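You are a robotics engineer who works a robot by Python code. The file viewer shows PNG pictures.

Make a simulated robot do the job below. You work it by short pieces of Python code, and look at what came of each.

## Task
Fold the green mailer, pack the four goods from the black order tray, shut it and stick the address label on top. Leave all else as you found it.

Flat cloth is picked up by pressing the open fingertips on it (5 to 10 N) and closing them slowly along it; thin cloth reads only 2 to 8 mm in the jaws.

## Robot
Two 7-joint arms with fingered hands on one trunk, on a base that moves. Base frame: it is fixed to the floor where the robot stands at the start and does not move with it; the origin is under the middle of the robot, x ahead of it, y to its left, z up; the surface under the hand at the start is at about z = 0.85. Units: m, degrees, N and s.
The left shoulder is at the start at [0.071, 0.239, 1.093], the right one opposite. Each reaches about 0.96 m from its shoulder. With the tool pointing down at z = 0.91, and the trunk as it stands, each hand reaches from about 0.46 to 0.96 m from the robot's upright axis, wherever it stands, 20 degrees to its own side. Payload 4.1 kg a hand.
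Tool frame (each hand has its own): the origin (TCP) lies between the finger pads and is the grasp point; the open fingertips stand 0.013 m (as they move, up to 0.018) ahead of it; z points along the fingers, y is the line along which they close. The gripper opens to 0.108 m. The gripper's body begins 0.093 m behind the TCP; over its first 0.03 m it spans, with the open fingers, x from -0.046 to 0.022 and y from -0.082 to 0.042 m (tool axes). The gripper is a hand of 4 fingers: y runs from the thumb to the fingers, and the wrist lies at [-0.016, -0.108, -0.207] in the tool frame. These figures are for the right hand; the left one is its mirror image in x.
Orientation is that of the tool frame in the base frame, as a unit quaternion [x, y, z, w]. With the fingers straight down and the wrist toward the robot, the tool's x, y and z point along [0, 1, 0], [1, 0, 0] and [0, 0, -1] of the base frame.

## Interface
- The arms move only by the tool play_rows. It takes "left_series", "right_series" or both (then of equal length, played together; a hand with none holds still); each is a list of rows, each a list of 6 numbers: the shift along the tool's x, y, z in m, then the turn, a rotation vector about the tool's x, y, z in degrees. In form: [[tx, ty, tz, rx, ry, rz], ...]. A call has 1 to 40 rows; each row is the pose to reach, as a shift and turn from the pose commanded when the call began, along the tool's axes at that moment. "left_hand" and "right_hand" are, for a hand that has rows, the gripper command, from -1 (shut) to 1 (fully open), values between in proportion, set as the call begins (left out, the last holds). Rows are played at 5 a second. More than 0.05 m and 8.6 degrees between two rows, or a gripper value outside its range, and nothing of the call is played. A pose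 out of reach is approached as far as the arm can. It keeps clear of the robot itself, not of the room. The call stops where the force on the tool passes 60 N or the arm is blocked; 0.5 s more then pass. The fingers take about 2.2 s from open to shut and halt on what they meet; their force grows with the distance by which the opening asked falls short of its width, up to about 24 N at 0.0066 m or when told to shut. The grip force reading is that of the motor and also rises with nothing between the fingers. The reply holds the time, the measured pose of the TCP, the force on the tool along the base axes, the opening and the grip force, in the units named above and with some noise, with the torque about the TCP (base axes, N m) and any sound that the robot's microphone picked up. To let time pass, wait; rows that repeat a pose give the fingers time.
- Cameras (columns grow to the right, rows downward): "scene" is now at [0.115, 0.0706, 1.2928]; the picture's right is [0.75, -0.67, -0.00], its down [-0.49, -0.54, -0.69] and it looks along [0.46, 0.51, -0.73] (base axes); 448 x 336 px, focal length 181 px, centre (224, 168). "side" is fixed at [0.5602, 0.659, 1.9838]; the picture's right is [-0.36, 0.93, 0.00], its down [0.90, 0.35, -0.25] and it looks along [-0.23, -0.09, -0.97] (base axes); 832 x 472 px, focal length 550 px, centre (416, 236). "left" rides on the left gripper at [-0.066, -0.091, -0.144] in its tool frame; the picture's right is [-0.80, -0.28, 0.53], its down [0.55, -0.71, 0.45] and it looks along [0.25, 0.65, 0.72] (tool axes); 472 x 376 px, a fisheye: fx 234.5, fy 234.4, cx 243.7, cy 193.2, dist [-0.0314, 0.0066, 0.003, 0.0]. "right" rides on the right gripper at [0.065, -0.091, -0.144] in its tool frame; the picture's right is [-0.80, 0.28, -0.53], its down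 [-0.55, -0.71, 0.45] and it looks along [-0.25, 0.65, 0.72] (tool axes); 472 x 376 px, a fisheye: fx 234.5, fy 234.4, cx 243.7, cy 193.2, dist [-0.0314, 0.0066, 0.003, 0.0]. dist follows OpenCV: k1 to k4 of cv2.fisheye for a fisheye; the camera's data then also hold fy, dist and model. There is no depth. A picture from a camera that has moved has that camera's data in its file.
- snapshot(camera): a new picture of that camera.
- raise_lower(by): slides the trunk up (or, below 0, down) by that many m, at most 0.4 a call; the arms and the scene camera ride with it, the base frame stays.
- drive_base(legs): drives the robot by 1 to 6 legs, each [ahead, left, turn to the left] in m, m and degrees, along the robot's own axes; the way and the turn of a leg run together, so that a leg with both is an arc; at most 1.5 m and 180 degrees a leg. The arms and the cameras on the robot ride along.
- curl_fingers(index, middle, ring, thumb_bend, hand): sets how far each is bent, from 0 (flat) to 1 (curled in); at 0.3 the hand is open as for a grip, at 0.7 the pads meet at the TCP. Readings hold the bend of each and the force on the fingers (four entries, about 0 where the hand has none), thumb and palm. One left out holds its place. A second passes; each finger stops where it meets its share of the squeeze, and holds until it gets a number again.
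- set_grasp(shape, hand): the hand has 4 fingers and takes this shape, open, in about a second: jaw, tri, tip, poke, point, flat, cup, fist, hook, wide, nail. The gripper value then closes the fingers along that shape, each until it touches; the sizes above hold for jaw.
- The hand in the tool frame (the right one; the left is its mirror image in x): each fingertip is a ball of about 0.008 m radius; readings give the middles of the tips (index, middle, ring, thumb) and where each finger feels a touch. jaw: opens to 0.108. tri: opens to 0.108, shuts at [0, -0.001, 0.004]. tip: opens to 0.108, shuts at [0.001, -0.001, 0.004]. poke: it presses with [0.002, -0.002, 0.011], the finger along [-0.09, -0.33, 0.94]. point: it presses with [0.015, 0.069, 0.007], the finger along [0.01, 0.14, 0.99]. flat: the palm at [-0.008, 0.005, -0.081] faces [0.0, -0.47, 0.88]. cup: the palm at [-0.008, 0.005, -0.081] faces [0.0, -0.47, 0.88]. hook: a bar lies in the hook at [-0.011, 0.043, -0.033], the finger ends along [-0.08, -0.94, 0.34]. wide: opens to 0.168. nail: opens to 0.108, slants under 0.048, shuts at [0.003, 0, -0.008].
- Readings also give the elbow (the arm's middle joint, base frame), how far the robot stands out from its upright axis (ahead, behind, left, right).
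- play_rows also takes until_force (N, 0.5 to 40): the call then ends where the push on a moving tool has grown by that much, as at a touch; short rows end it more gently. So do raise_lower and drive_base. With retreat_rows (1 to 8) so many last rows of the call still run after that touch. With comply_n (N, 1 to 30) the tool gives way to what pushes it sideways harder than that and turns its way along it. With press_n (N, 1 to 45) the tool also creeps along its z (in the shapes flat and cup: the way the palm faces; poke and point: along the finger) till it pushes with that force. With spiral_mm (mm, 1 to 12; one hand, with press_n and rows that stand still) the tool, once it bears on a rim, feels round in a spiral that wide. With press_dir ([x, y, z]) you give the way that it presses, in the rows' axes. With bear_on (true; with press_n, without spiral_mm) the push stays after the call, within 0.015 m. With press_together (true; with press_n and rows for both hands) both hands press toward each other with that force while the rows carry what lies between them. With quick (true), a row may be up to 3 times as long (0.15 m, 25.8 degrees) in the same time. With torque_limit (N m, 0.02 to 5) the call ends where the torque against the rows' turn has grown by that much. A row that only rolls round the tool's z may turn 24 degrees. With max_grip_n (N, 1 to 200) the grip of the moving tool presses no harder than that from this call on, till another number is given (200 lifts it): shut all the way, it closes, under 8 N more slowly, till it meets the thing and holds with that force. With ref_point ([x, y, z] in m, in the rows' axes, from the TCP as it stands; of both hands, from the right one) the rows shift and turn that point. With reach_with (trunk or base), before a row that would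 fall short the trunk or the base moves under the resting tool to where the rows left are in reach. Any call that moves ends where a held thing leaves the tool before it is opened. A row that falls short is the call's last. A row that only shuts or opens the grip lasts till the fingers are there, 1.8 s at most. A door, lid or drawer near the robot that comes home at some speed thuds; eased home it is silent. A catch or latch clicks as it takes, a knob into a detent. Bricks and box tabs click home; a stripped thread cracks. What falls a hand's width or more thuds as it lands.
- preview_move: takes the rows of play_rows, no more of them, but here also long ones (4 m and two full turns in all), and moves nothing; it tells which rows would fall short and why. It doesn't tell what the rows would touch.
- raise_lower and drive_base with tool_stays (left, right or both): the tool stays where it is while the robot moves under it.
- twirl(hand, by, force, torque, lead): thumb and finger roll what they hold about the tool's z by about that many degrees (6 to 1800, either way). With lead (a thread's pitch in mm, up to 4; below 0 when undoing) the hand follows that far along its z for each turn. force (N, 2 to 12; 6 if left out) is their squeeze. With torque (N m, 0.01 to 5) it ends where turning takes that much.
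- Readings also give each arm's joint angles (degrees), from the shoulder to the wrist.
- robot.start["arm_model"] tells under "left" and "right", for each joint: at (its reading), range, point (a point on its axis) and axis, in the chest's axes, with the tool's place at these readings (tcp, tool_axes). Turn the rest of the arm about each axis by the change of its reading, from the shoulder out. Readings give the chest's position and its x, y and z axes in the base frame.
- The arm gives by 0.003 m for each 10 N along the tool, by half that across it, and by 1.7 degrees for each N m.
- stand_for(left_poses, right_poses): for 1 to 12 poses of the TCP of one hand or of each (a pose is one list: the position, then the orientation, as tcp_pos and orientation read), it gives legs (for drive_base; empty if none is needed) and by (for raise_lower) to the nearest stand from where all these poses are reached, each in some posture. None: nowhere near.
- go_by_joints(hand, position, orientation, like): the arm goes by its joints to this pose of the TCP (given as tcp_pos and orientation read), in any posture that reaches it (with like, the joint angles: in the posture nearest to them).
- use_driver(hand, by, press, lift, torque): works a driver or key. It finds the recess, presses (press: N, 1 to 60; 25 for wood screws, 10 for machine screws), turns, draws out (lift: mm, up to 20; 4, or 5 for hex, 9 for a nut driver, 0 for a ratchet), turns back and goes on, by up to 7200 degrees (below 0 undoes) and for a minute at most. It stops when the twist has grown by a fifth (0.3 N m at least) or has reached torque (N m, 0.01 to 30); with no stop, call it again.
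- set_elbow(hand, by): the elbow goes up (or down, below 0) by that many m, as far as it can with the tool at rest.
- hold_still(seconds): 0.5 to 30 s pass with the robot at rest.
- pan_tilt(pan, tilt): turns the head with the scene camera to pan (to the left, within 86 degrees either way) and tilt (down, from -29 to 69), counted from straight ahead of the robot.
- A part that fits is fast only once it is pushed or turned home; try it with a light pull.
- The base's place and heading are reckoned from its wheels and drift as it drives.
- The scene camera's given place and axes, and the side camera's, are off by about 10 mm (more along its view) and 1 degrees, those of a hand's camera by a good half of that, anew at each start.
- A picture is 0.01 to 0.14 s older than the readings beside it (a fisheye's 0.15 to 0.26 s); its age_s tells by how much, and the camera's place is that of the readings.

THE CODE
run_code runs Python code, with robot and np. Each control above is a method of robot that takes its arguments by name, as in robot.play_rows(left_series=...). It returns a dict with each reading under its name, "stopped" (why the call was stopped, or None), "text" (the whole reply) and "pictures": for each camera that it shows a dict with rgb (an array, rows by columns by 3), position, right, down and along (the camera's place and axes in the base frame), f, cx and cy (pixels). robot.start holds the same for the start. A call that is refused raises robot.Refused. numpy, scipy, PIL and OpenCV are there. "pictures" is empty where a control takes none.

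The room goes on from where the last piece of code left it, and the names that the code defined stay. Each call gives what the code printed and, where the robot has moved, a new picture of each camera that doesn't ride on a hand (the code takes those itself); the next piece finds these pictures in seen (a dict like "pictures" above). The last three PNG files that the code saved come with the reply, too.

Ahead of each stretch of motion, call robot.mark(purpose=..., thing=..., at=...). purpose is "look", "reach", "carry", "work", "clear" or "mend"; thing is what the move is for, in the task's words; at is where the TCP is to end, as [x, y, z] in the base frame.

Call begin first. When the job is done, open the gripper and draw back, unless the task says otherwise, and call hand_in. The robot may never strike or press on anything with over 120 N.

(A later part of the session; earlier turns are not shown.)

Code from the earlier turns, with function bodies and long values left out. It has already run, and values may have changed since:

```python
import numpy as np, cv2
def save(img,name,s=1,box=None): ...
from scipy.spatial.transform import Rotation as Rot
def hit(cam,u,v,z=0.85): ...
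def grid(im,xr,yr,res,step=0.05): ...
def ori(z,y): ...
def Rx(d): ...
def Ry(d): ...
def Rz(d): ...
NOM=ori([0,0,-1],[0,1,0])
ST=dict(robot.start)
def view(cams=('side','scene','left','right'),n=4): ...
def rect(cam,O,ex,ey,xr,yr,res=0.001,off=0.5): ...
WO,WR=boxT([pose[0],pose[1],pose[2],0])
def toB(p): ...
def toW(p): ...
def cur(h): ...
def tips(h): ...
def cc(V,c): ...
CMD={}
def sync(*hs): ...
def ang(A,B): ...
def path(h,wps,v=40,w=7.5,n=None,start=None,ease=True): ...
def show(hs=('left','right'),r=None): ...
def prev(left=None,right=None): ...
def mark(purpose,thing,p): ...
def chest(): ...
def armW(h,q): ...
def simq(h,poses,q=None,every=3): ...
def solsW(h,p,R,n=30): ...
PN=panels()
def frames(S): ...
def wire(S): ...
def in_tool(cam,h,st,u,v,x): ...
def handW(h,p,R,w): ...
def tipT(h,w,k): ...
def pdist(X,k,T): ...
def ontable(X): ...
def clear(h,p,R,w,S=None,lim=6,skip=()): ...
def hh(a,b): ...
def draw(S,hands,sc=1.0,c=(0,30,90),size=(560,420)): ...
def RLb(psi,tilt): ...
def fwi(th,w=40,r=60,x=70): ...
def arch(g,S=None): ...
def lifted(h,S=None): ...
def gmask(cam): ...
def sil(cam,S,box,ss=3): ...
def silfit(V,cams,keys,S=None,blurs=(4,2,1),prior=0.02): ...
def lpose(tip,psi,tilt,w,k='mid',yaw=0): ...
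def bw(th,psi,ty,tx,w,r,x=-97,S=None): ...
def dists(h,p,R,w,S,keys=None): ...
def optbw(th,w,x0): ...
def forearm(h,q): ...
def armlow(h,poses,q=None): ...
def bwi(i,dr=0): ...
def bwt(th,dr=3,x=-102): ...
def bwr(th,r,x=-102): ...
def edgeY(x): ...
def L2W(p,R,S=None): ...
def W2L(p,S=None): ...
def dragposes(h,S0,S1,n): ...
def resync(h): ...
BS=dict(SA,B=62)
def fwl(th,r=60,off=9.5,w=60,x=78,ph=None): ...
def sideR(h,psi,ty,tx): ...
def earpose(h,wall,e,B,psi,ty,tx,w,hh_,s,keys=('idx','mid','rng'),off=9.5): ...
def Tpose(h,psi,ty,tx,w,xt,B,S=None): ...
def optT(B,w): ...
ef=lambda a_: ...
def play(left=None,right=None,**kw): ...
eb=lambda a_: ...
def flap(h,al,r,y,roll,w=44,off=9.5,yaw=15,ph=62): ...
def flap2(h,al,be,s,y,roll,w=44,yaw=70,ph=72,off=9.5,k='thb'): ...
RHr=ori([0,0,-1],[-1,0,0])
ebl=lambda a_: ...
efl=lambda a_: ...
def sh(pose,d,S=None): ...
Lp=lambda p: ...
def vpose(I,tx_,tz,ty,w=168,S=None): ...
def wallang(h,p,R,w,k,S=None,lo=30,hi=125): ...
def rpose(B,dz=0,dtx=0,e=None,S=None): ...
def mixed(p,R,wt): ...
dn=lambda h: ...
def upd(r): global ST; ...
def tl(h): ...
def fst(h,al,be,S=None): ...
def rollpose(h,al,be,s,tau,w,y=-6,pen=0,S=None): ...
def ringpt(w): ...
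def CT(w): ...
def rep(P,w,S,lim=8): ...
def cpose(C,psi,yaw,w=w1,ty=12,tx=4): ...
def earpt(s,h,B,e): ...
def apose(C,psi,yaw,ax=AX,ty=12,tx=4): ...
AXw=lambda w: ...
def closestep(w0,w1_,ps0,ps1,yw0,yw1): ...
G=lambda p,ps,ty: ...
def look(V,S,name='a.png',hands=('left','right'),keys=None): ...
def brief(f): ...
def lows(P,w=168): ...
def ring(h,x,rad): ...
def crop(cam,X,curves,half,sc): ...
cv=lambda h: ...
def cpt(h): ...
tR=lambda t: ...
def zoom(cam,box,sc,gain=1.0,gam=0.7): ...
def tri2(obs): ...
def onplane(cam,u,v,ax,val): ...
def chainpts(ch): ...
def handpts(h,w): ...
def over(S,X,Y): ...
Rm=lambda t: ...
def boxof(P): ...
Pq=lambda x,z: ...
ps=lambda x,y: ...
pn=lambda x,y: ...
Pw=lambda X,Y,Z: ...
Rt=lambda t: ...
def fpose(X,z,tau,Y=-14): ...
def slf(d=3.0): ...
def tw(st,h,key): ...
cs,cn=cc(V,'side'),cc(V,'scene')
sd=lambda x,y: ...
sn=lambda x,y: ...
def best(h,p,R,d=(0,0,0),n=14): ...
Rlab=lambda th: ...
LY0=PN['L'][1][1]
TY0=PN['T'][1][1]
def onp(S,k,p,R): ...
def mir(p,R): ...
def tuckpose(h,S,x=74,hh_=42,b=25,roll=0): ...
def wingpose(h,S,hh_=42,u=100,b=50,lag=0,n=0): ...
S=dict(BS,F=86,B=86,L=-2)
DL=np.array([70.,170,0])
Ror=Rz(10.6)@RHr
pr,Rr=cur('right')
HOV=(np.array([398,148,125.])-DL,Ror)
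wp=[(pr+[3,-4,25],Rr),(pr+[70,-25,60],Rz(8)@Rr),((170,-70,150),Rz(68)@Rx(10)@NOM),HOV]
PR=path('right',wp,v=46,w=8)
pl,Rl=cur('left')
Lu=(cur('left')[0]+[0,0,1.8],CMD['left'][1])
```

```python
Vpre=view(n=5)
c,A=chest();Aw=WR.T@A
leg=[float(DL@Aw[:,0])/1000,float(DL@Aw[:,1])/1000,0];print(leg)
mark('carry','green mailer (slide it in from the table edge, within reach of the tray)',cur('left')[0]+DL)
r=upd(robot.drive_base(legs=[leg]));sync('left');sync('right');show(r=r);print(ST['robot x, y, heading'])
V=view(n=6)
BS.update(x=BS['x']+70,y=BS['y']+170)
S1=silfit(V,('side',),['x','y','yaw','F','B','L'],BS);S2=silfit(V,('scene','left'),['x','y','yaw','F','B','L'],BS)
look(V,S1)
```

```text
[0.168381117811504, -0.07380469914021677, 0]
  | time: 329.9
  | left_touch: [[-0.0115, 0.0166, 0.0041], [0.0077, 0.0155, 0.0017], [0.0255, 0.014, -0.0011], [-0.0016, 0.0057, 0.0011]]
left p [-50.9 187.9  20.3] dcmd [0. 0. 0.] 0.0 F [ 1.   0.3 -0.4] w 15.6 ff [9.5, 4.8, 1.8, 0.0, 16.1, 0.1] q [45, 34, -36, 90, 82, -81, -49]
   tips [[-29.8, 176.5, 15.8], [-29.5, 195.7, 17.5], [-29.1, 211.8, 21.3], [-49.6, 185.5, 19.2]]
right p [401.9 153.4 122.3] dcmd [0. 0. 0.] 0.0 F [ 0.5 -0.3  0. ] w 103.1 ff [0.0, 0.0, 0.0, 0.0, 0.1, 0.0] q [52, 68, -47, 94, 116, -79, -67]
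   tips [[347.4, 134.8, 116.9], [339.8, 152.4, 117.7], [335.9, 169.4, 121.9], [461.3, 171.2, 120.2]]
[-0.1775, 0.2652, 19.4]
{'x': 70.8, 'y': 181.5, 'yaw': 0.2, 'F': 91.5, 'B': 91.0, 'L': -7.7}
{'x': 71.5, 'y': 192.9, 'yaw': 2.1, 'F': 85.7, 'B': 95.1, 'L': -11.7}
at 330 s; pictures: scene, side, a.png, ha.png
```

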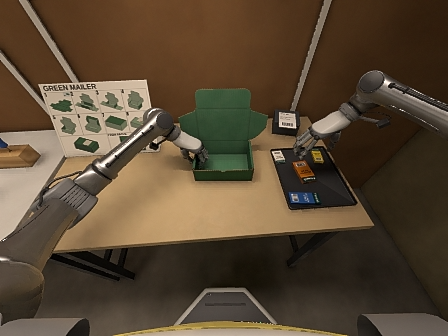

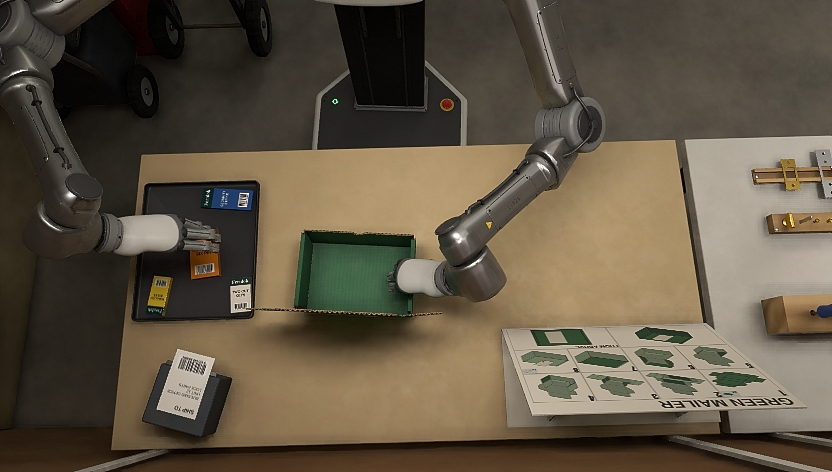

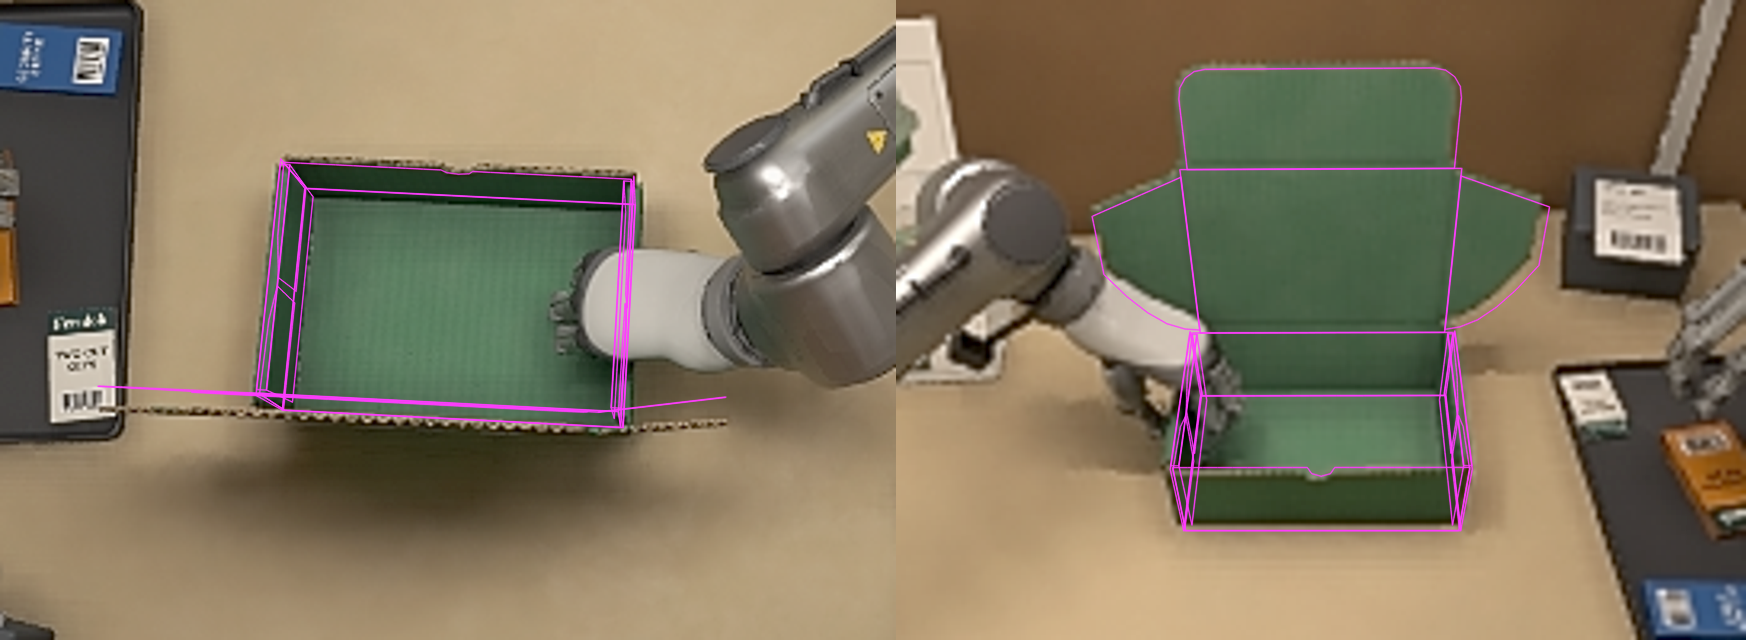

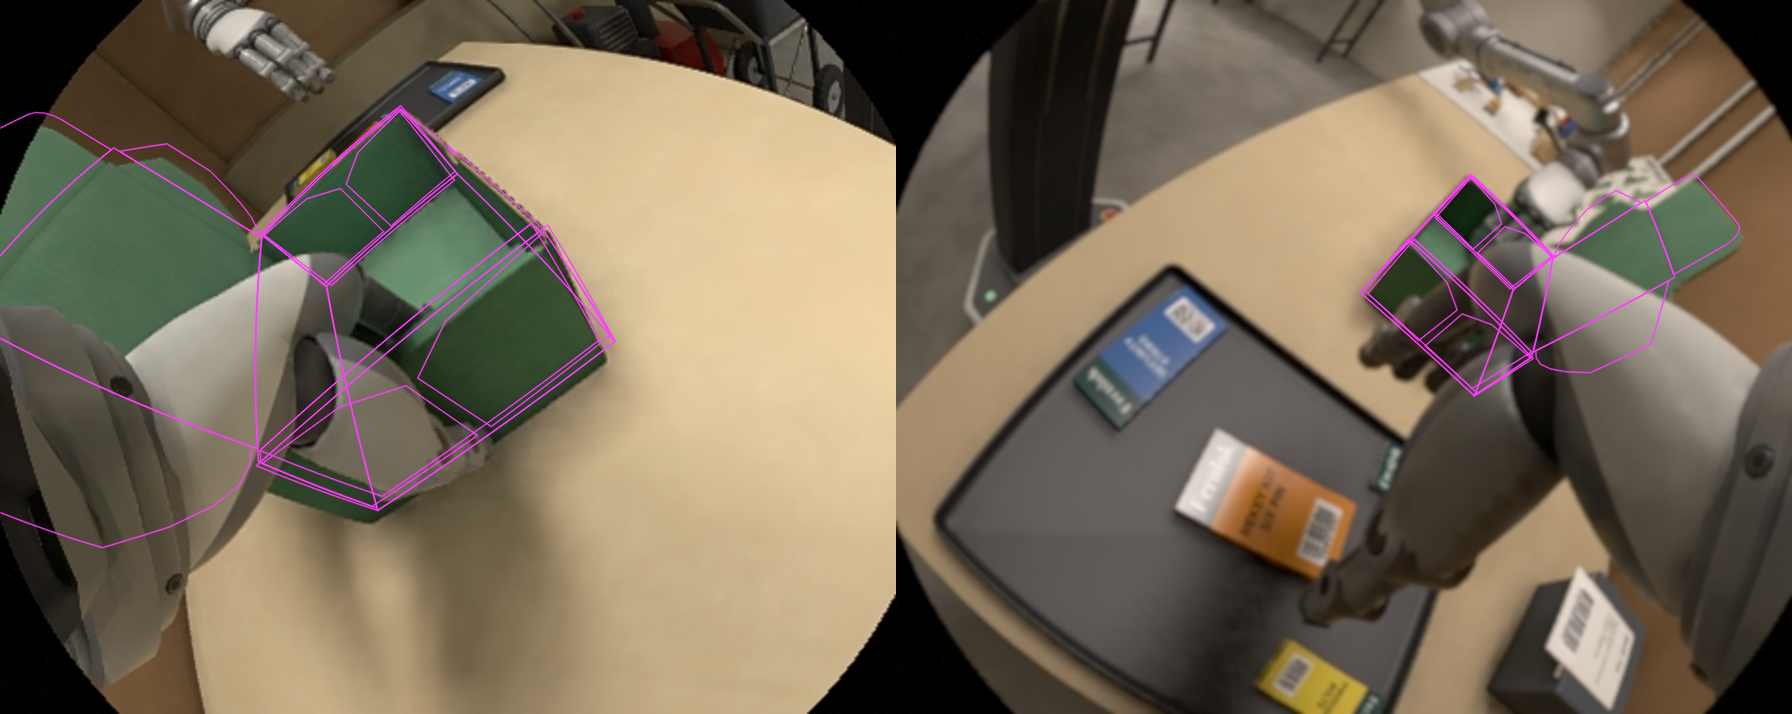

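```python
S0=dict(BS,x=70,y=191,yaw=0.6,F=86,B=86,L=-2)
S1=silfit(V,('side',),['x','y','yaw'],S0,blurs=(2,1));S2=silfit(V,('scene',),['x','y','yaw'],S0,blurs=(2,1))
S3=silfit(Vpre,('side',),['x','y','yaw'],dict(S0,x=-3,y=15),blurs=(2,1));S4=silfit(Vpre,('scene',),['x','y','yaw'],dict(S0,x=-3,y=15),blurs=(2,1))
def rectW(cam,z,xr,yr,res=0.5,gain=1.5,gam=0.8):
    im=rect(cam,toB([0,0,z]),WR[:,0],WR[:,1],np.array(xr)/1000,np.array(yr)/1000,res/1000)
    im=np.clip((np.asarray(im,float)*gain/255)**gam*255,0,255).astype(np.uint8)
    return grid(im,np.array(xr)/1000,np.array(yr)/1000,res/1000)
xr,yr=(270,560),(-30,310)
save(np.hstack([rectW(cc(V,'right'),10.5,xr,yr,gain=1.1),rectW(cc(Vpre,'right'),10.5,xr,yr,gain=1.1),rectW(cc(Vpre,'side'),10.5,xr,yr)]),'z.png')
```

```text
{'x': 70.9, 'y': 188.1, 'yaw': -0.1}
{'x': 68.3, 'y': 189.3, 'yaw': 0.6}
{'x': -2.8, 'y': 18.1, 'yaw': 1.4}
{'x': -3.2, 'y': 13.1, 'yaw': 2.4}
at 330 s; pictures: z.png
```

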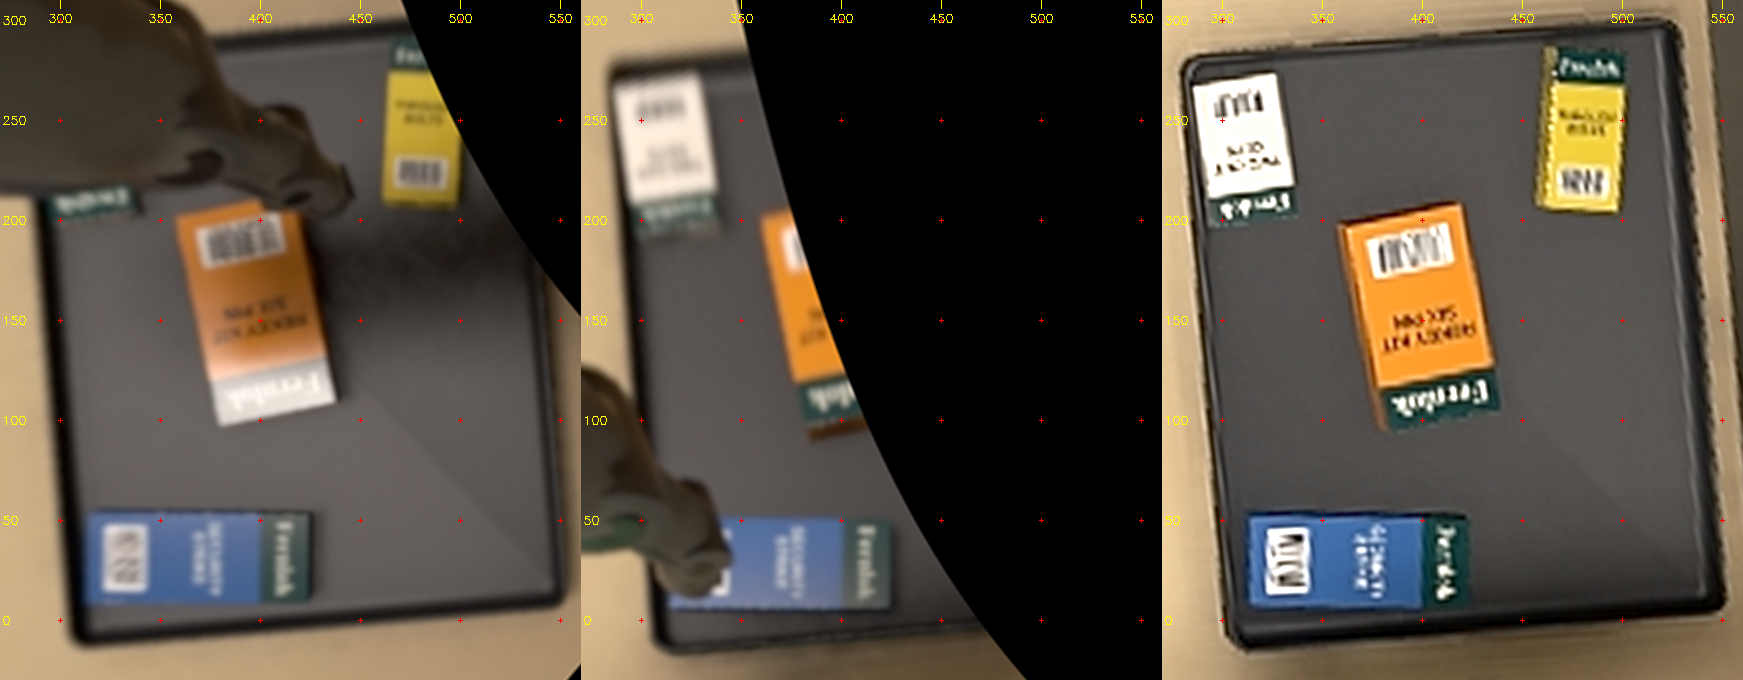

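```python
BS.update(x=70,y=190,yaw=0.4,F=86,B=86,L=-2)
back=lambda P,d:(P[0]-P[1][:,2]*d,P[1])
pl,Rl=cur('left')
TL=back(tuckpose('left',BS),75);print(TL[0].round(),TL[1].round(2))
wp=[(pl+[8,0,4],Rl),(pl+[10,0,50],Rl),(pl+[4,0,100],Rl),((-95,230,235),Rot.from_matrix([Rl,TL[1]]).mean([.4,.6]).as_matrix()),TL]
PL=[CMD['left']]*2+path('left',wp,v=36,w=8)
print(len(PL))
for i,(p,R) in enumerate(PL): print(i,p.round(),clear('left',p,R,50,lim=12))
simq('left',PL);prev(left=PL)
save(draw(BS,[('left',*TL,50)],1.0,(0,220,170)),'d.png')
```

```text
[-73. 291. 296.] [[-0.42 -0.01  0.91]
 [-0.1   0.99 -0.04]
 [-0.9  -0.1  -0.42]]
21
0 [-51. 188.  20.] ['base:idxT 7', 'eFl:idxT 12', 'sl:idx0 7', 'il:idx0 7', 'table:idxT 8']
1 [-51. 188.  20.] ['base:idxT 7', 'eFl:idxT 12', 'sl:idx0 7', 'il:idx0 7', 'table:idxT 8']
2 [-42. 188.  34.] []
3 [-41. 188.  69.] []
4 [-44. 188. 104.] []
5 [-49. 188. 131.] []
6 [-55. 189. 148.] []
7 [-61. 192. 162.] []
8 [-68. 196. 175.] []
9 [-75. 200. 186.] []
10 [-81. 205. 195.] ['wl:rng1 10']
11 [-87. 211. 205.] ['wl:rng1 6']
12 [-91. 217. 214.] ['wl:rng2 6']
13 [-94. 224. 225.] ['wl:rngT 8']
14 [-95. 231. 236.] []
15 [-94. 239. 248.] []
16 [-91. 250. 260.] []
17 [-86. 262. 271.] []
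18 [-80. 276. 283.] []
19 [-75. 287. 292.] []
20 [-73. 291. 296.] []
0 [45, 34, -36, 89, 82, -81, -50] elbow [-319.  -92.  193.] 
3 [48, 35, -35, 92, 84, -83, -45] elbow [-320.  -80.  211.] 
6 [50, 38, -28, 94, 91, -86, -33] elbow [-338.  -74.  238.] 
9 [48, 40, -21, 92, 96, -83, -17] elbow [-355.  -86.  238.] 
12 [46, 42, -16, 92, 97, -77, 1] elbow [-370. -101.  232.] 
15 [44, 43, -14, 94, 93, -69, 24] elbow [-379. -112.  225.] 
18 [44, 42, -15, 97, 82, -61, 53] elbow [-371. -107.  224.] 
20 [45, 40, -16, 98, 76, -60, 64] elbow [-364. -101.  224.] 
every row is in reach
left fingertips at the last pose, as now bent (base frame): [[0.502, 0.64, 1.153], [0.497, 0.649, 1.136], [0.492, 0.657, 1.122], [0.481, 0.639, 1.15]]
at 330 s; pictures: scene, side, d.png
```

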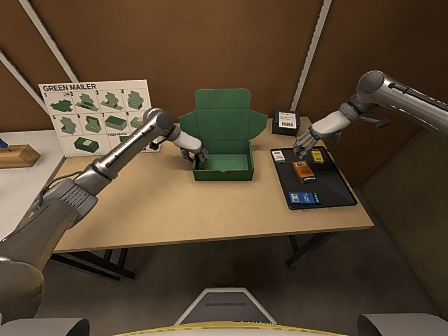

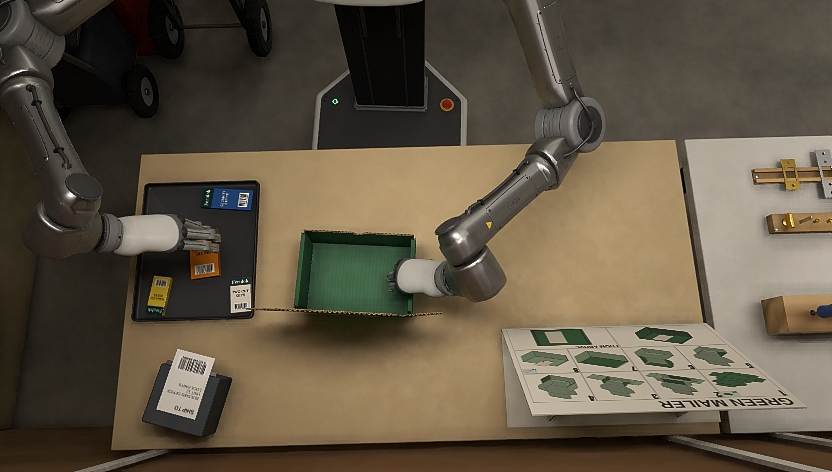

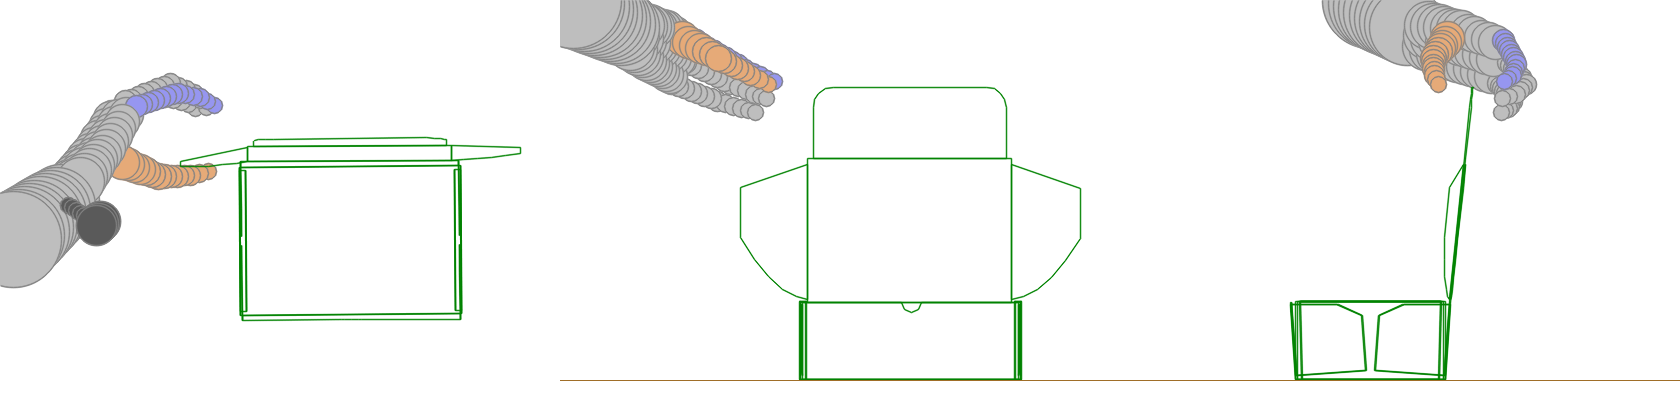

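```python
wp=[(pl+[7,0,5],Rl),(pl+[10,0,50],Rl),(pl+[4,-2,105],Rl),((-90,212,245),Rot.from_matrix([Rl,TL[1]]).mean([.4,.6]).as_matrix()),TL]
PL=[CMD['left']]*3+path('left',wp,v=38,w=8.3)
bad=[c for p,R in PL[5:] for c in clear('left',p,R,50,lim=12)];print(len(PL),bad)
if not bad:
    mark('clear','green mailer',TL[0])
    r=play(left=PL,lg=50)
    V=view(n=5);S1=silfit(V,('side','scene','left'),['x','y','yaw','F','B','L'],BS,blurs=(2,1));look(V,S1)
```

```text
21 []
  | time: 335.6
  | left joints allow a turn about the tool's z of: [100.0, -120.0]
left p [-72.7 291.2 295.9] dcmd [-0.  -0.1  0.3] 0.3 F [-0.3  0.1 -0.1] w 50.3 ff [0.0, 0.1, 0.1, 0.0, 0.0, 0.1] q [45, 40, -16, 99, 75, -60, 65]
   tips [[-65.9, 324.8, 299.3], [-74.2, 322.5, 281.7], [-85.0, 321.6, 267.9], [-71.1, 258.4, 296.0]]
{'x': 68.3, 'y': 192.8, 'yaw': 0.1, 'F': 83.3, 'B': 87.4, 'L': -2.8}
at 336 s; pictures: scene, side, a.png, ha.png
```

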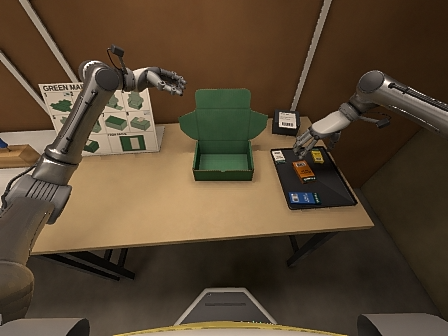

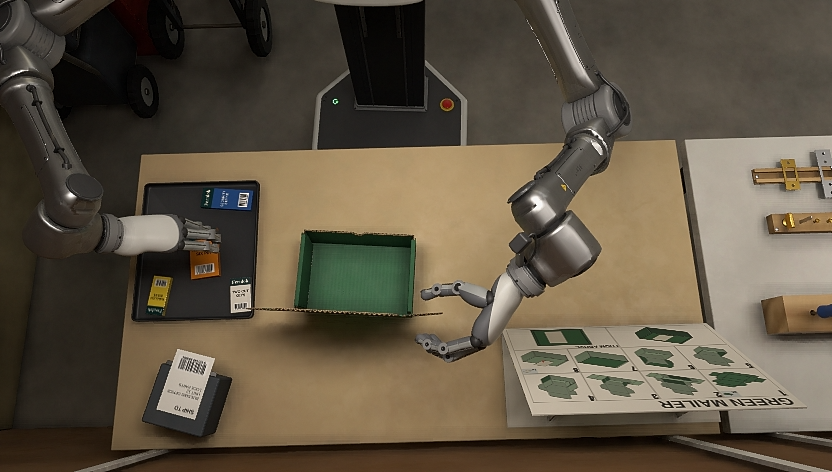

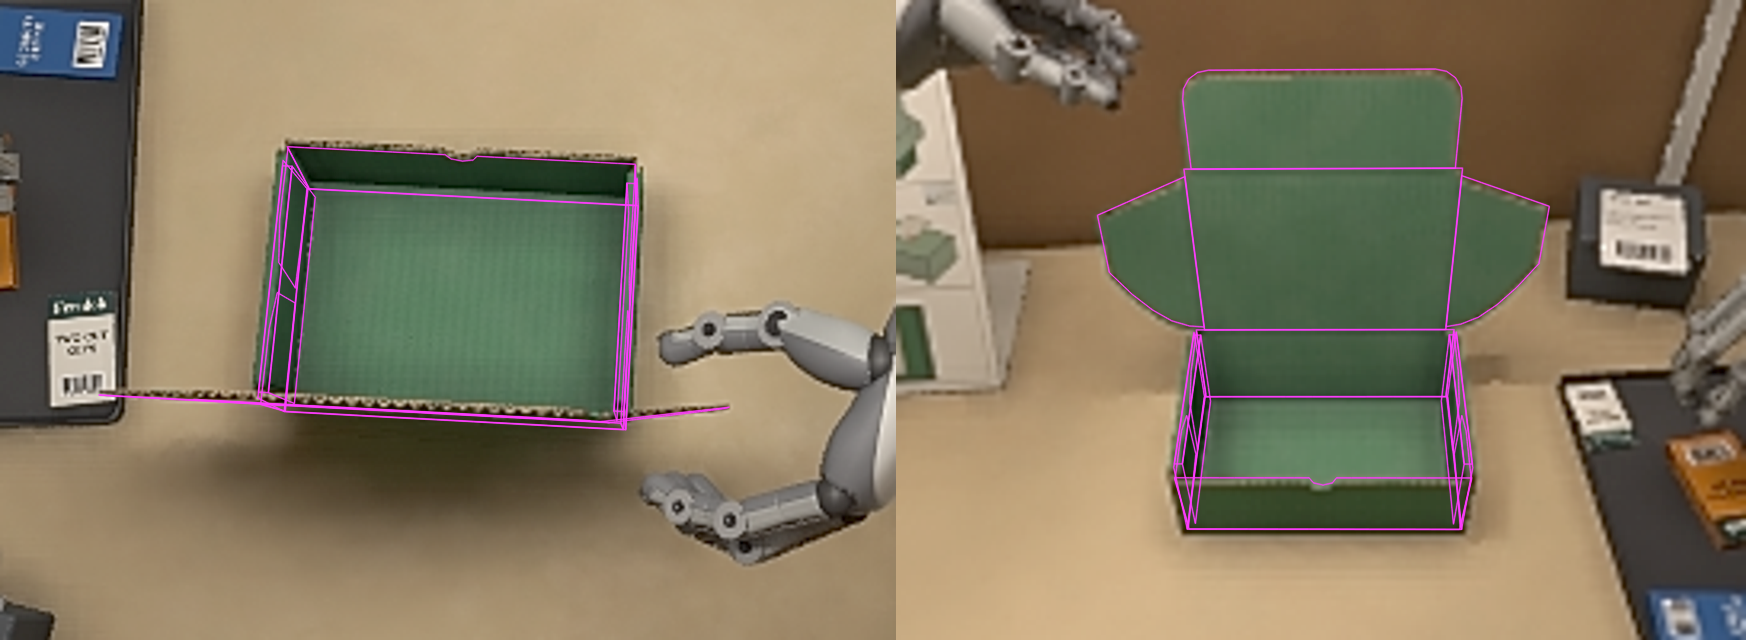

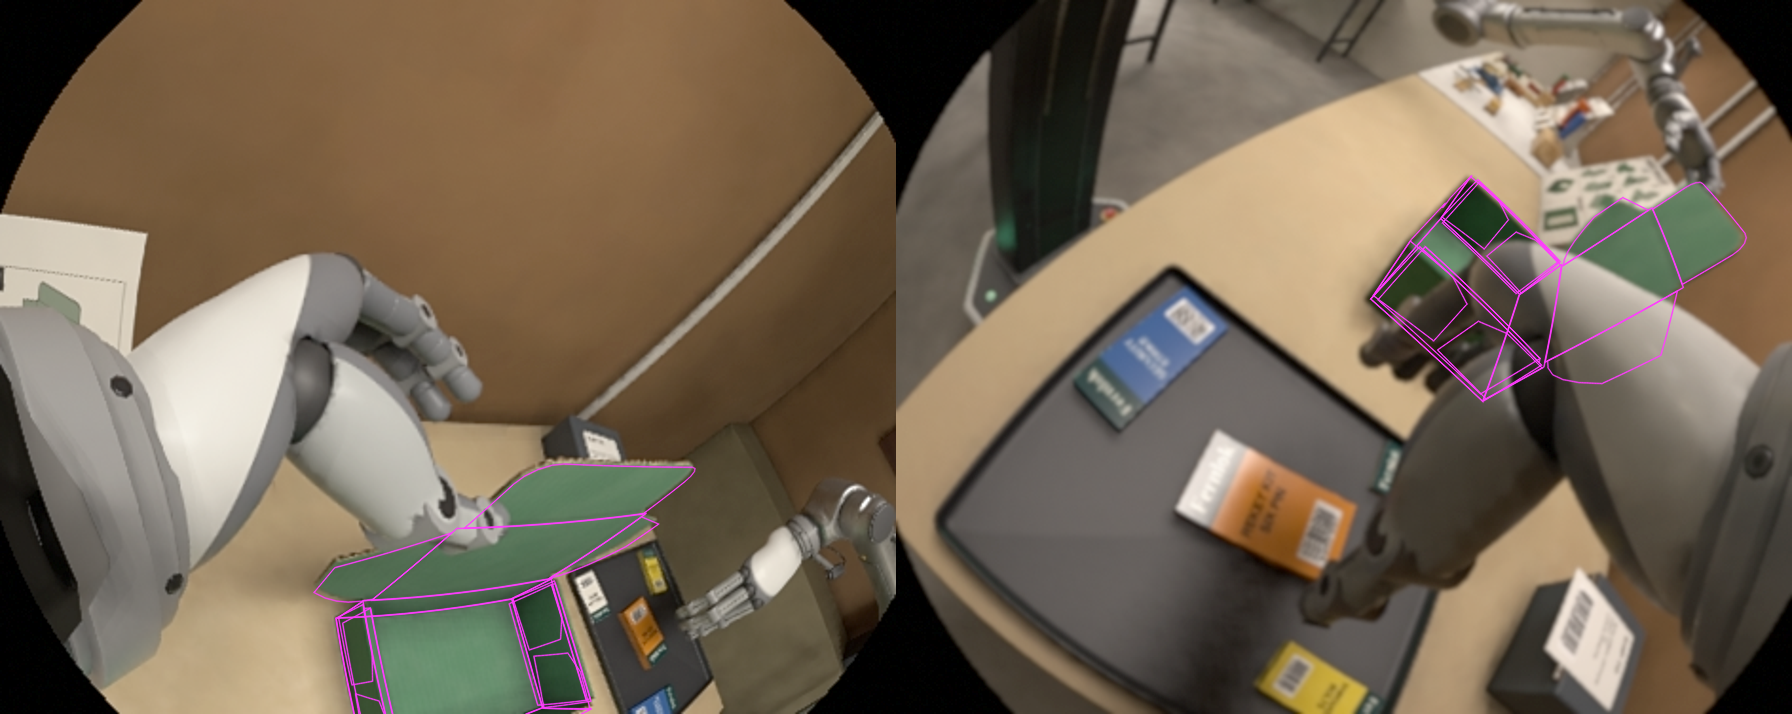

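```python
BS.update(x=69.3,y=191.5,yaw=0.2,F=84,B=86.5,L=-2)
def gpose(c,yaw,z): 
    R=Rz(yaw)@NOM;return np.array([c[0],c[1],z])+4*R[:,0],R
G=gpose((400.5,155),101.3,15)
mark('reach','orange packet in the order tray',G[0])
r=play(right=path('right',[(G[0]+[0,0,50],G[1]),(G[0]+[0,0,6],G[1])],v=30),rg=74)
r=play(right=[(G[0]+[0,0,z],G[1]) for z in(3,0,-3)],until_force=2.5)
print(tw(ST,'right','tips') if 0 else tips('right').round(1))
V=view(('right',),3);save(cv2.resize(cc(V,'right')['rgb'].astype(np.uint8),None,fx=2,fy=2),'z.png')
```

```text
| time: 337.8
  | right joints allow a turn about the tool's z of: [210.0, -130.0]
right p [400.1 152.7  21.7] dcmd [-1.2  1.6  0.7] 0.2 F [-0.8  0.8  0. ] w 74.1 ff [0.0, 0.0, 0.1, 0.0, 0.1, 0.0] q [46, 63, -50, 90, 111, -73, -75]
   tips [[357.8, 135.5, 17.6], [353.7, 154.2, 18.3], [350.0, 170.8, 21.9], [442.3, 165.9, 19.0]]
STOPPED: stopped in row 3 (right hand): the force on the tool changed by as much as was asked; the commanded pose now lies on the row's line, as far along as the tool got
  | time: 339.2
  | right_touch: [-, [-0.0118, 0.044, 0.0126], -, -]
  | right joints allow a turn about the tool's z of: [210.0, -130.0]
  | stopped in row 3 (right hand): the force on the tool changed by as much as was asked; the commanded pose now lies on the row's line, as far along as the tool got
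right p [399.7 150.6  14.9] dcmd [0. 0. 0.] 0.0 F [ 0.  -0.2  2.4] w 74.1 ff [0.0, 1.7, 0.1, 0.0, 0.0, 0.1] q [46, 63, -50, 90, 111, -73, -75]
   tips [[357.3, 133.4, 11.0], [353.2, 152.2, 11.6], [349.6, 168.8, 15.2], [441.9, 163.8, 12.1]]
[[357.3 133.4  11. ]
 [353.2 152.2  11.6]
 [349.6 168.8  15.2]
 [441.9 163.8  12.1]]
at 339 s; pictures: scene, side, z.png
```

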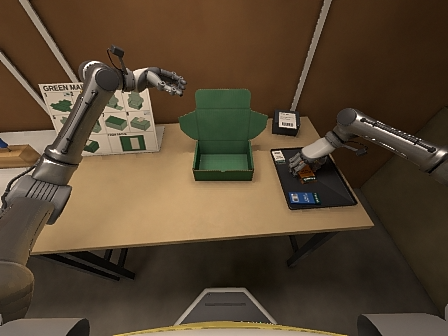

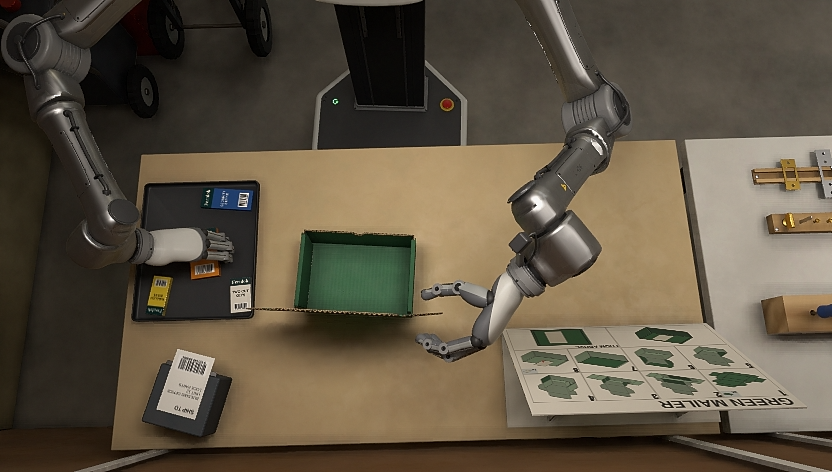

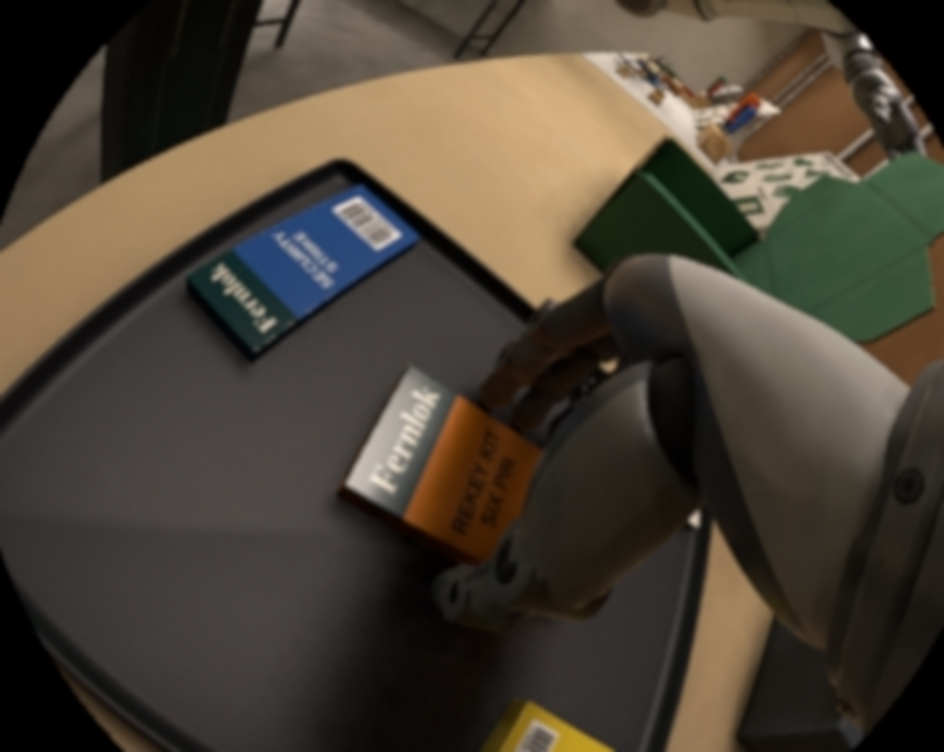

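```python
P=(np.array([400.7,150.9,16.5]),G[1])
r=play(right=[P]*3,rg=0,max_grip_n=14)
print(tw(ST,'right','touch'))
for X in (36,38,40,42):
    Q=L2W([X,1,16.5],RHr);print(X,clear('right',*Q,68,lim=10))
for X in (-30,-33,-36):
    Q=L2W([X,1,16.5],RHr);print(X,clear('right',*Q,54,lim=10))
```

```text
| time: 340.3
  | right_touch: [[0.0072, 0.0259, 0.0038], [-0.0095, 0.0258, 0.0053], [-0.0289, 0.0261, 0.0004], [-0.0045, -0.0321, 0.0027]]
  | right joints allow a turn about the tool's z of: [210.0, -130.0]
right p [402.4 150.2  16.4] dcmd [ 1.7 -0.7 -0.1] 0.2 F [ 0.6  0.1 -0.5] w 55.5 ff [0.5, 0.7, 0.7, 0.0, 1.7, 0.1] q [46, 63, -50, 90, 110, -73, -75]
   tips [[371.4, 136.3, 13.0], [367.7, 153.6, 10.9], [364.3, 171.7, 16.2], [439.7, 161.9, 13.5]]
[[378.4, 138.1, 12.5], [375.2, 154.5, 11.0], [371.1, 173.4, 15.9], [433.0, 161.0, 13.8]]
36 ['base:idxT 3', 'table:idxT 4']
38 ['base:idxT 3', 'table:idxT 4']
40 ['base:idxT 3', 'ir:thb0 9', 'table:idxT 4']
42 ['base:idxT 3', 'sr:thb0 8', 'ir:thb0 7', 'table:idxT 4']
-30 ['base:idxT 3', 'il:mid0 8', 'table:idxT 4']
-33 ['base:idxT 3', 'eBl:mid0 9', 'il:mid0 5', 'table:idxT 4']
-36 ['base:idxT 3', 'eBl:mid0 6', 'ol:mid0 8', 'il:mid0 2', 'table:idxT 4']
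at 340 s; pictures: scene, side
```

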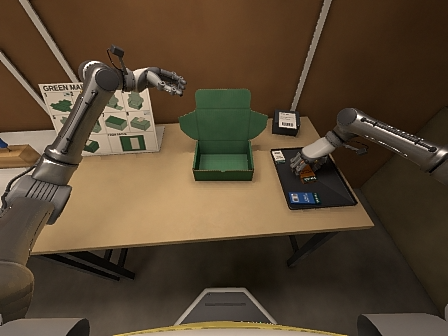

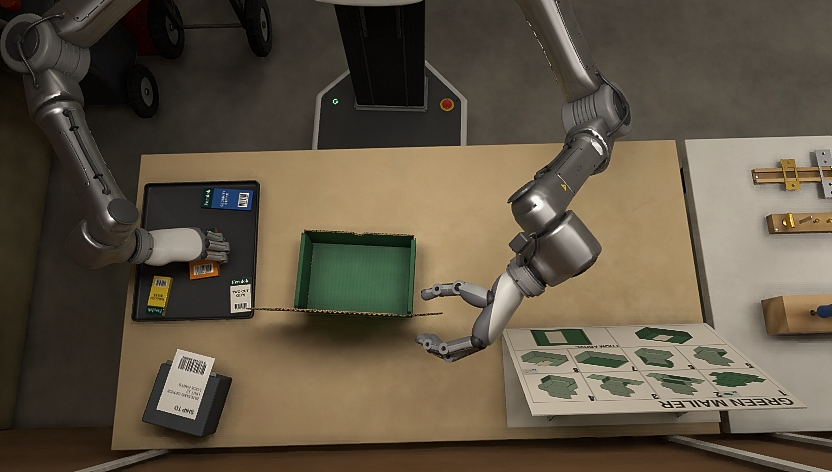

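```python
def carry(Q,zh=116,v=40,pre=1,via=None):
    p,R=CMD['right']
    Rm=Rot.from_matrix([R,Q[1]]).mean([.35,.65]).as_matrix()
    up=np.array([p[0]-8,p[1]+0.05*(Q[0][1]-p[1]),p[2]+45])
    m1=np.array([BS['x']+178,Q[0][1]-8,zh]) if via is None else np.array(via,float)
    wp=[(p+[0,0,12],R),(up,R),(m1,Q[1] if ang(R,Q[1])<20 else Rm),((Q[0][0]+14,Q[0][1]-2,zh),Q[1]),((Q[0][0],Q[0][1],zh-32),Q[1]),(Q[0]+[0,0,5],Q[1])]
    return [CMD['right']]*pre+path('right',wp,v=v,w=8)
def objclear(P,dims,off=(-4,0,0)):
    l,w,t=dims;g=np.array([[a*l/2,b*w/2,c] for a in np.linspace(-1,1,9) for b in np.linspace(-1,1,5) for c in(13.5,13.5-t)])+off
    X=P[0]+g@P[1].T;T=frames(BS);return {k:int(pdist(X,k,T).min()) for k in PN if k!='base' and pdist(X,k,T).min()<12}
Q=L2W([39,1,16.0],RHr)
PC=carry(Q,pre=2)
bad=[(i,clear('right',p,R,58,lim=8,skip=('base',)),objclear((p,R),(104,59,15),(-4,-3,0))) for i,(p,R) in enumerate(PC) if p[2]>22]
bad=[b for b in bad if b[1] or b[2]];print(len(PC),bad)
if all(int(c.split()[-1])>=5 for b in bad for c in b[1]) and not any(b[2] for b in bad):
    mark('carry','orange packet into the mailer',Q[0])
    r=play(right=PC[:5])
    if ST['right_finger forces'][4]>5 and 50<ST['right_grip_width']*1000<60:
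        r=play(right=PC[5:])
```

```text
15 []
  | time: 341.9
  | right_touch: [[0.0082, 0.0283, 0.0054], [-0.0089, 0.0279, 0.0039], [-0.0287, 0.0283, 0.0002], [-0.0027, -0.0303, 0.0029]]
  | right joints allow a turn about the tool's z of: [200.0, -140.0]
right p [352.7 161.7  88.8] dcmd [-3.9 -1.  -1.7] 0.2 F [ 0.2 -0.1 -1.1] w 51.0 ff [7.2, 4.6, 1.9, 0.0, 13.6, 0.0] q [51, 64, -48, 97, 110, -73, -60]
   tips [[320.8, 149.7, 83.7], [317.8, 167.6, 84.1], [316.0, 185.0, 88.5], [388.1, 168.4, 86.1]]
  | time: 345.1
  | right_touch: [[0.007, 0.0283, 0.0054], [-0.0096, 0.0273, 0.0042], [-0.0277, 0.0281, 0.0014], [-0.0032, -0.0301, 0.0032]]
  | right joints allow a turn about the tool's z of: [130.0, -140.0]
right p [109.3 194.5  22.8] dcmd [1.  1.9 1.8] 0.4 F [ 0.7 -1.  -0.5] w 51.1 ff [7.1, 3.8, 2.1, 0.0, 12.8, 0.1] q [59, 38, -61, 92, 88, -58, -34]
   tips [[76.0, 186.8, 18.0], [75.4, 205.0, 18.4], [75.9, 222.5, 22.7], [145.3, 196.4, 19.8]]
at 345 s; pictures: scene, side
```

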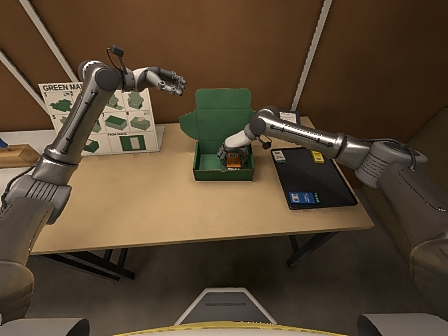

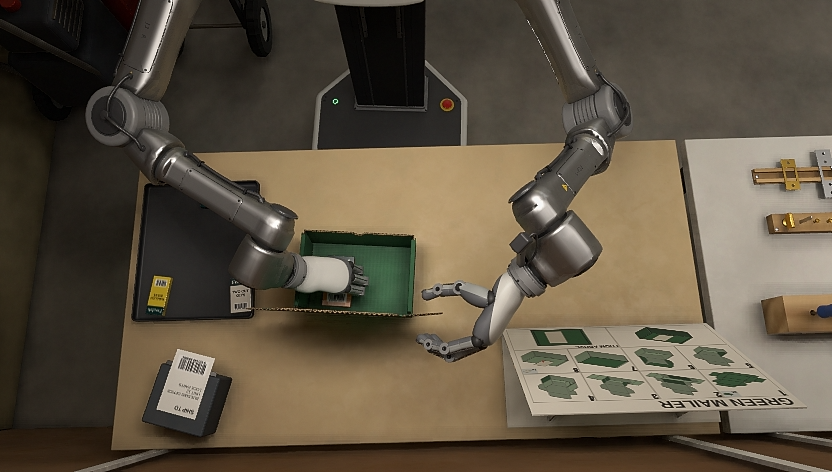

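```python
r=play(right=[sh(Q,[0,0,z]) for z in(2,-1,-4)],until_force=2.5)
B0=(np.array([365.5,44.0,21.7]),NOM)
def away(G,pre=2,zh=118,v=44,hover=6,via=None):
    p,R=CMD['right']
    Rm=Rot.from_matrix([R,G[1]]).mean([.6,.4]).as_matrix()
    m1=np.array([BS['x']+150,0.7*p[1]+0.3*G[0][1]-6,zh]) if via is None else np.array(via,float)
    wp=[(p+[0,0,50],R),((p[0]+8,p[1]-2,zh-10),R),(m1,Rm),(G[0]+[-12,0,62],G[1]),(G[0]+[0,0,hover],G[1])]
    return [CMD['right']]*pre+path('right',wp,v=v,w=8.3)
PA=away(B0)
print(len(PA),[(i,c) for i,(p,R) in enumerate(PA) for c in clear('right',p,R,68,lim=8,skip=('base',)) if 'table' not in c])
simq('right',PA);prev(right=PA)
```

```text
STOPPED: stopped in row 3 (right hand): the force on the tool changed by as much as was asked; the commanded pose now lies on the row's line, as far along as the tool got
  | time: 346.4
  | right_touch: [[0.0077, 0.0276, 0.0044], [-0.0096, 0.0279, 0.0043], [-0.0275, 0.0282, 0.001], [-0.0037, -0.0302, 0.0026]]
  | right joints allow a turn about the tool's z of: [190.0, -140.0]
  | stopped in row 3 (right hand): the force on the tool changed by as much as was asked; the commanded pose now lies on the row's line, as far along as the tool got
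right p [110.2 193.5  15.9] dcmd [0. 0. 0.] 0.0 F [-1.  0.  1.] w 51.0 ff [7.3, 3.9, 2.2, 0.0, 13.2, 0.0] q [58, 38, -62, 91, 88, -58, -35]
   tips [[77.0, 185.4, 11.1], [76.2, 203.6, 11.5], [76.6, 221.1, 15.8], [146.2, 195.8, 12.9]]
18 [(0, 'ir:thb0 8'), (1, 'ir:thb0 8')]
0 [58, 37, -62, 90, 89, -58, -36] elbow [463. -29. 259.] 
3 [63, 40, -59, 94, 92, -62, -31] elbow [474. -21. 293.] 
6 [58, 53, -58, 112, 79, -57, -3] elbow [551. -63. 311.] 
9 [48, 65, -56, 128, 57, -57, 29] elbow [ 618. -134.  310.] 
12 [34, 72, -52, 140, 37, -66, 58] elbow [ 658. -203.  302.] 
15 [8, 38, -20, 141, 18, -98, 43] elbow [ 546. -289.   91.] 
17 [3, 38, -21, 136, 15, -90, 41] elbow [ 544. -321.   83.] 
every row is in reach
right fingertips at the last pose, as now bent (base frame): [[0.407, 0.165, 0.874], [0.413, 0.148, 0.875], [0.418, 0.131, 0.879], [0.344, 0.133, 0.876]]
at 346 s; pictures: scene, side
```

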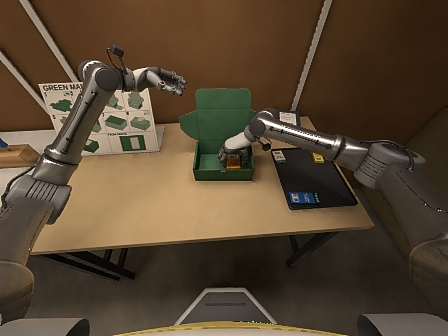

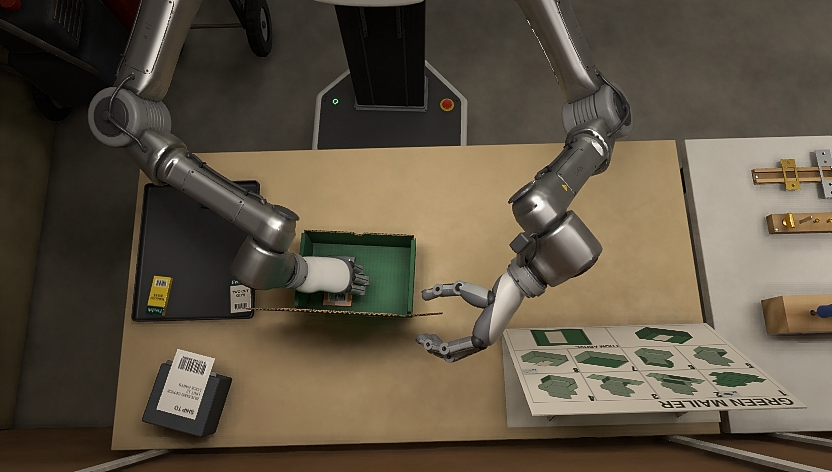

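```python
def leave(w,zh=112,dx=0,thing='packet'):
    p,R=CMD['right'];e=np.array([p[0]+10+dx,p[1]-3,zh])
    mark('clear',thing,e)
    return play(right=[(p+[0,0,.5],R)]*2+path('right',[(p+[0,0,45],R),(e,R)],v=36),rg=w)
r=leave(68,thing='orange packet')
B0=(np.array([365.5,44.0,21.7]),NOM)
wp=[((225,172,116),Rz(62)@NOM),((335,112,74),Rz(18)@NOM),((362,56,42),NOM),(B0[0]+[0,0,6],NOM)]
PA=path('right',wp,v=42,w=8.3)
bad=[(i,c) for i,(p,R) in enumerate(PA) for c in clear('right',p,R,64,lim=8,skip=('base',))];print(len(PA),bad)
simq('right',PA)
if not bad:
    mark('reach','blue packet in the order tray',B0[0])
    r=play(right=PA,rg=58)
    V=view(('right','side'),4)
    save(np.hstack([rectW(cc(V,'right'),11,(290,450),(-30,90),0.2,gain=1.3),cv2.resize(cc(V,'right')['rgb'].astype(np.uint8),(753,600))]),'z.png')
```

```text
| time: 349.0
  | right joints allow a turn about the tool's z of: [180.0, -150.0]
right p [118.4 189.4 110.6] dcmd [-1.7 -1.  -1.4] 0.1 F [-0.2  0.7 -0.1] w 69.6 ff [0.0, 0.1, 0.1, 0.0, 0.0, 0.0] q [63, 43, -57, 98, 93, -64, -29]
   tips [[76.8, 180.4, 105.3], [76.8, 199.0, 106.4], [75.9, 217.3, 111.0], [159.9, 193.9, 107.2]]
13 []
0 [62, 45, -57, 100, 91, -62, -25] elbow [503. -32. 306.] 
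3 [54, 59, -56, 115, 75, -56, 3] elbow [586. -94. 313.] 
6 [43, 67, -53, 125, 53, -56, 34] elbow [ 631. -156.  302.] 
9 [29, 69, -50, 133, 32, -66, 61] elbow [ 653. -213.  273.] 
12 [18, 68, -51, 137, 17, -73, 75] elbow [ 659. -260.  244.] 
  | time: 352.6
  | right joints allow a turn about the tool's z of: [80.0, -260.0]
right p [366.4  43.6  28. ] dcmd [ 0.9 -0.4  0.3] 0.0 F [-0.2 -0.7 -0.2] w 58.6 ff [0.1, 0.1, 0.0, 0.1, 0.1, 0.0] q [17, 68, -49, 138, 17, -73, 75]
   tips [[357.3, 79.9, 23.5], [376.3, 80.8, 23.7], [394.8, 81.5, 27.6], [370.5, 6.2, 24.3]]
at 353 s; pictures: scene, side, z.png
```

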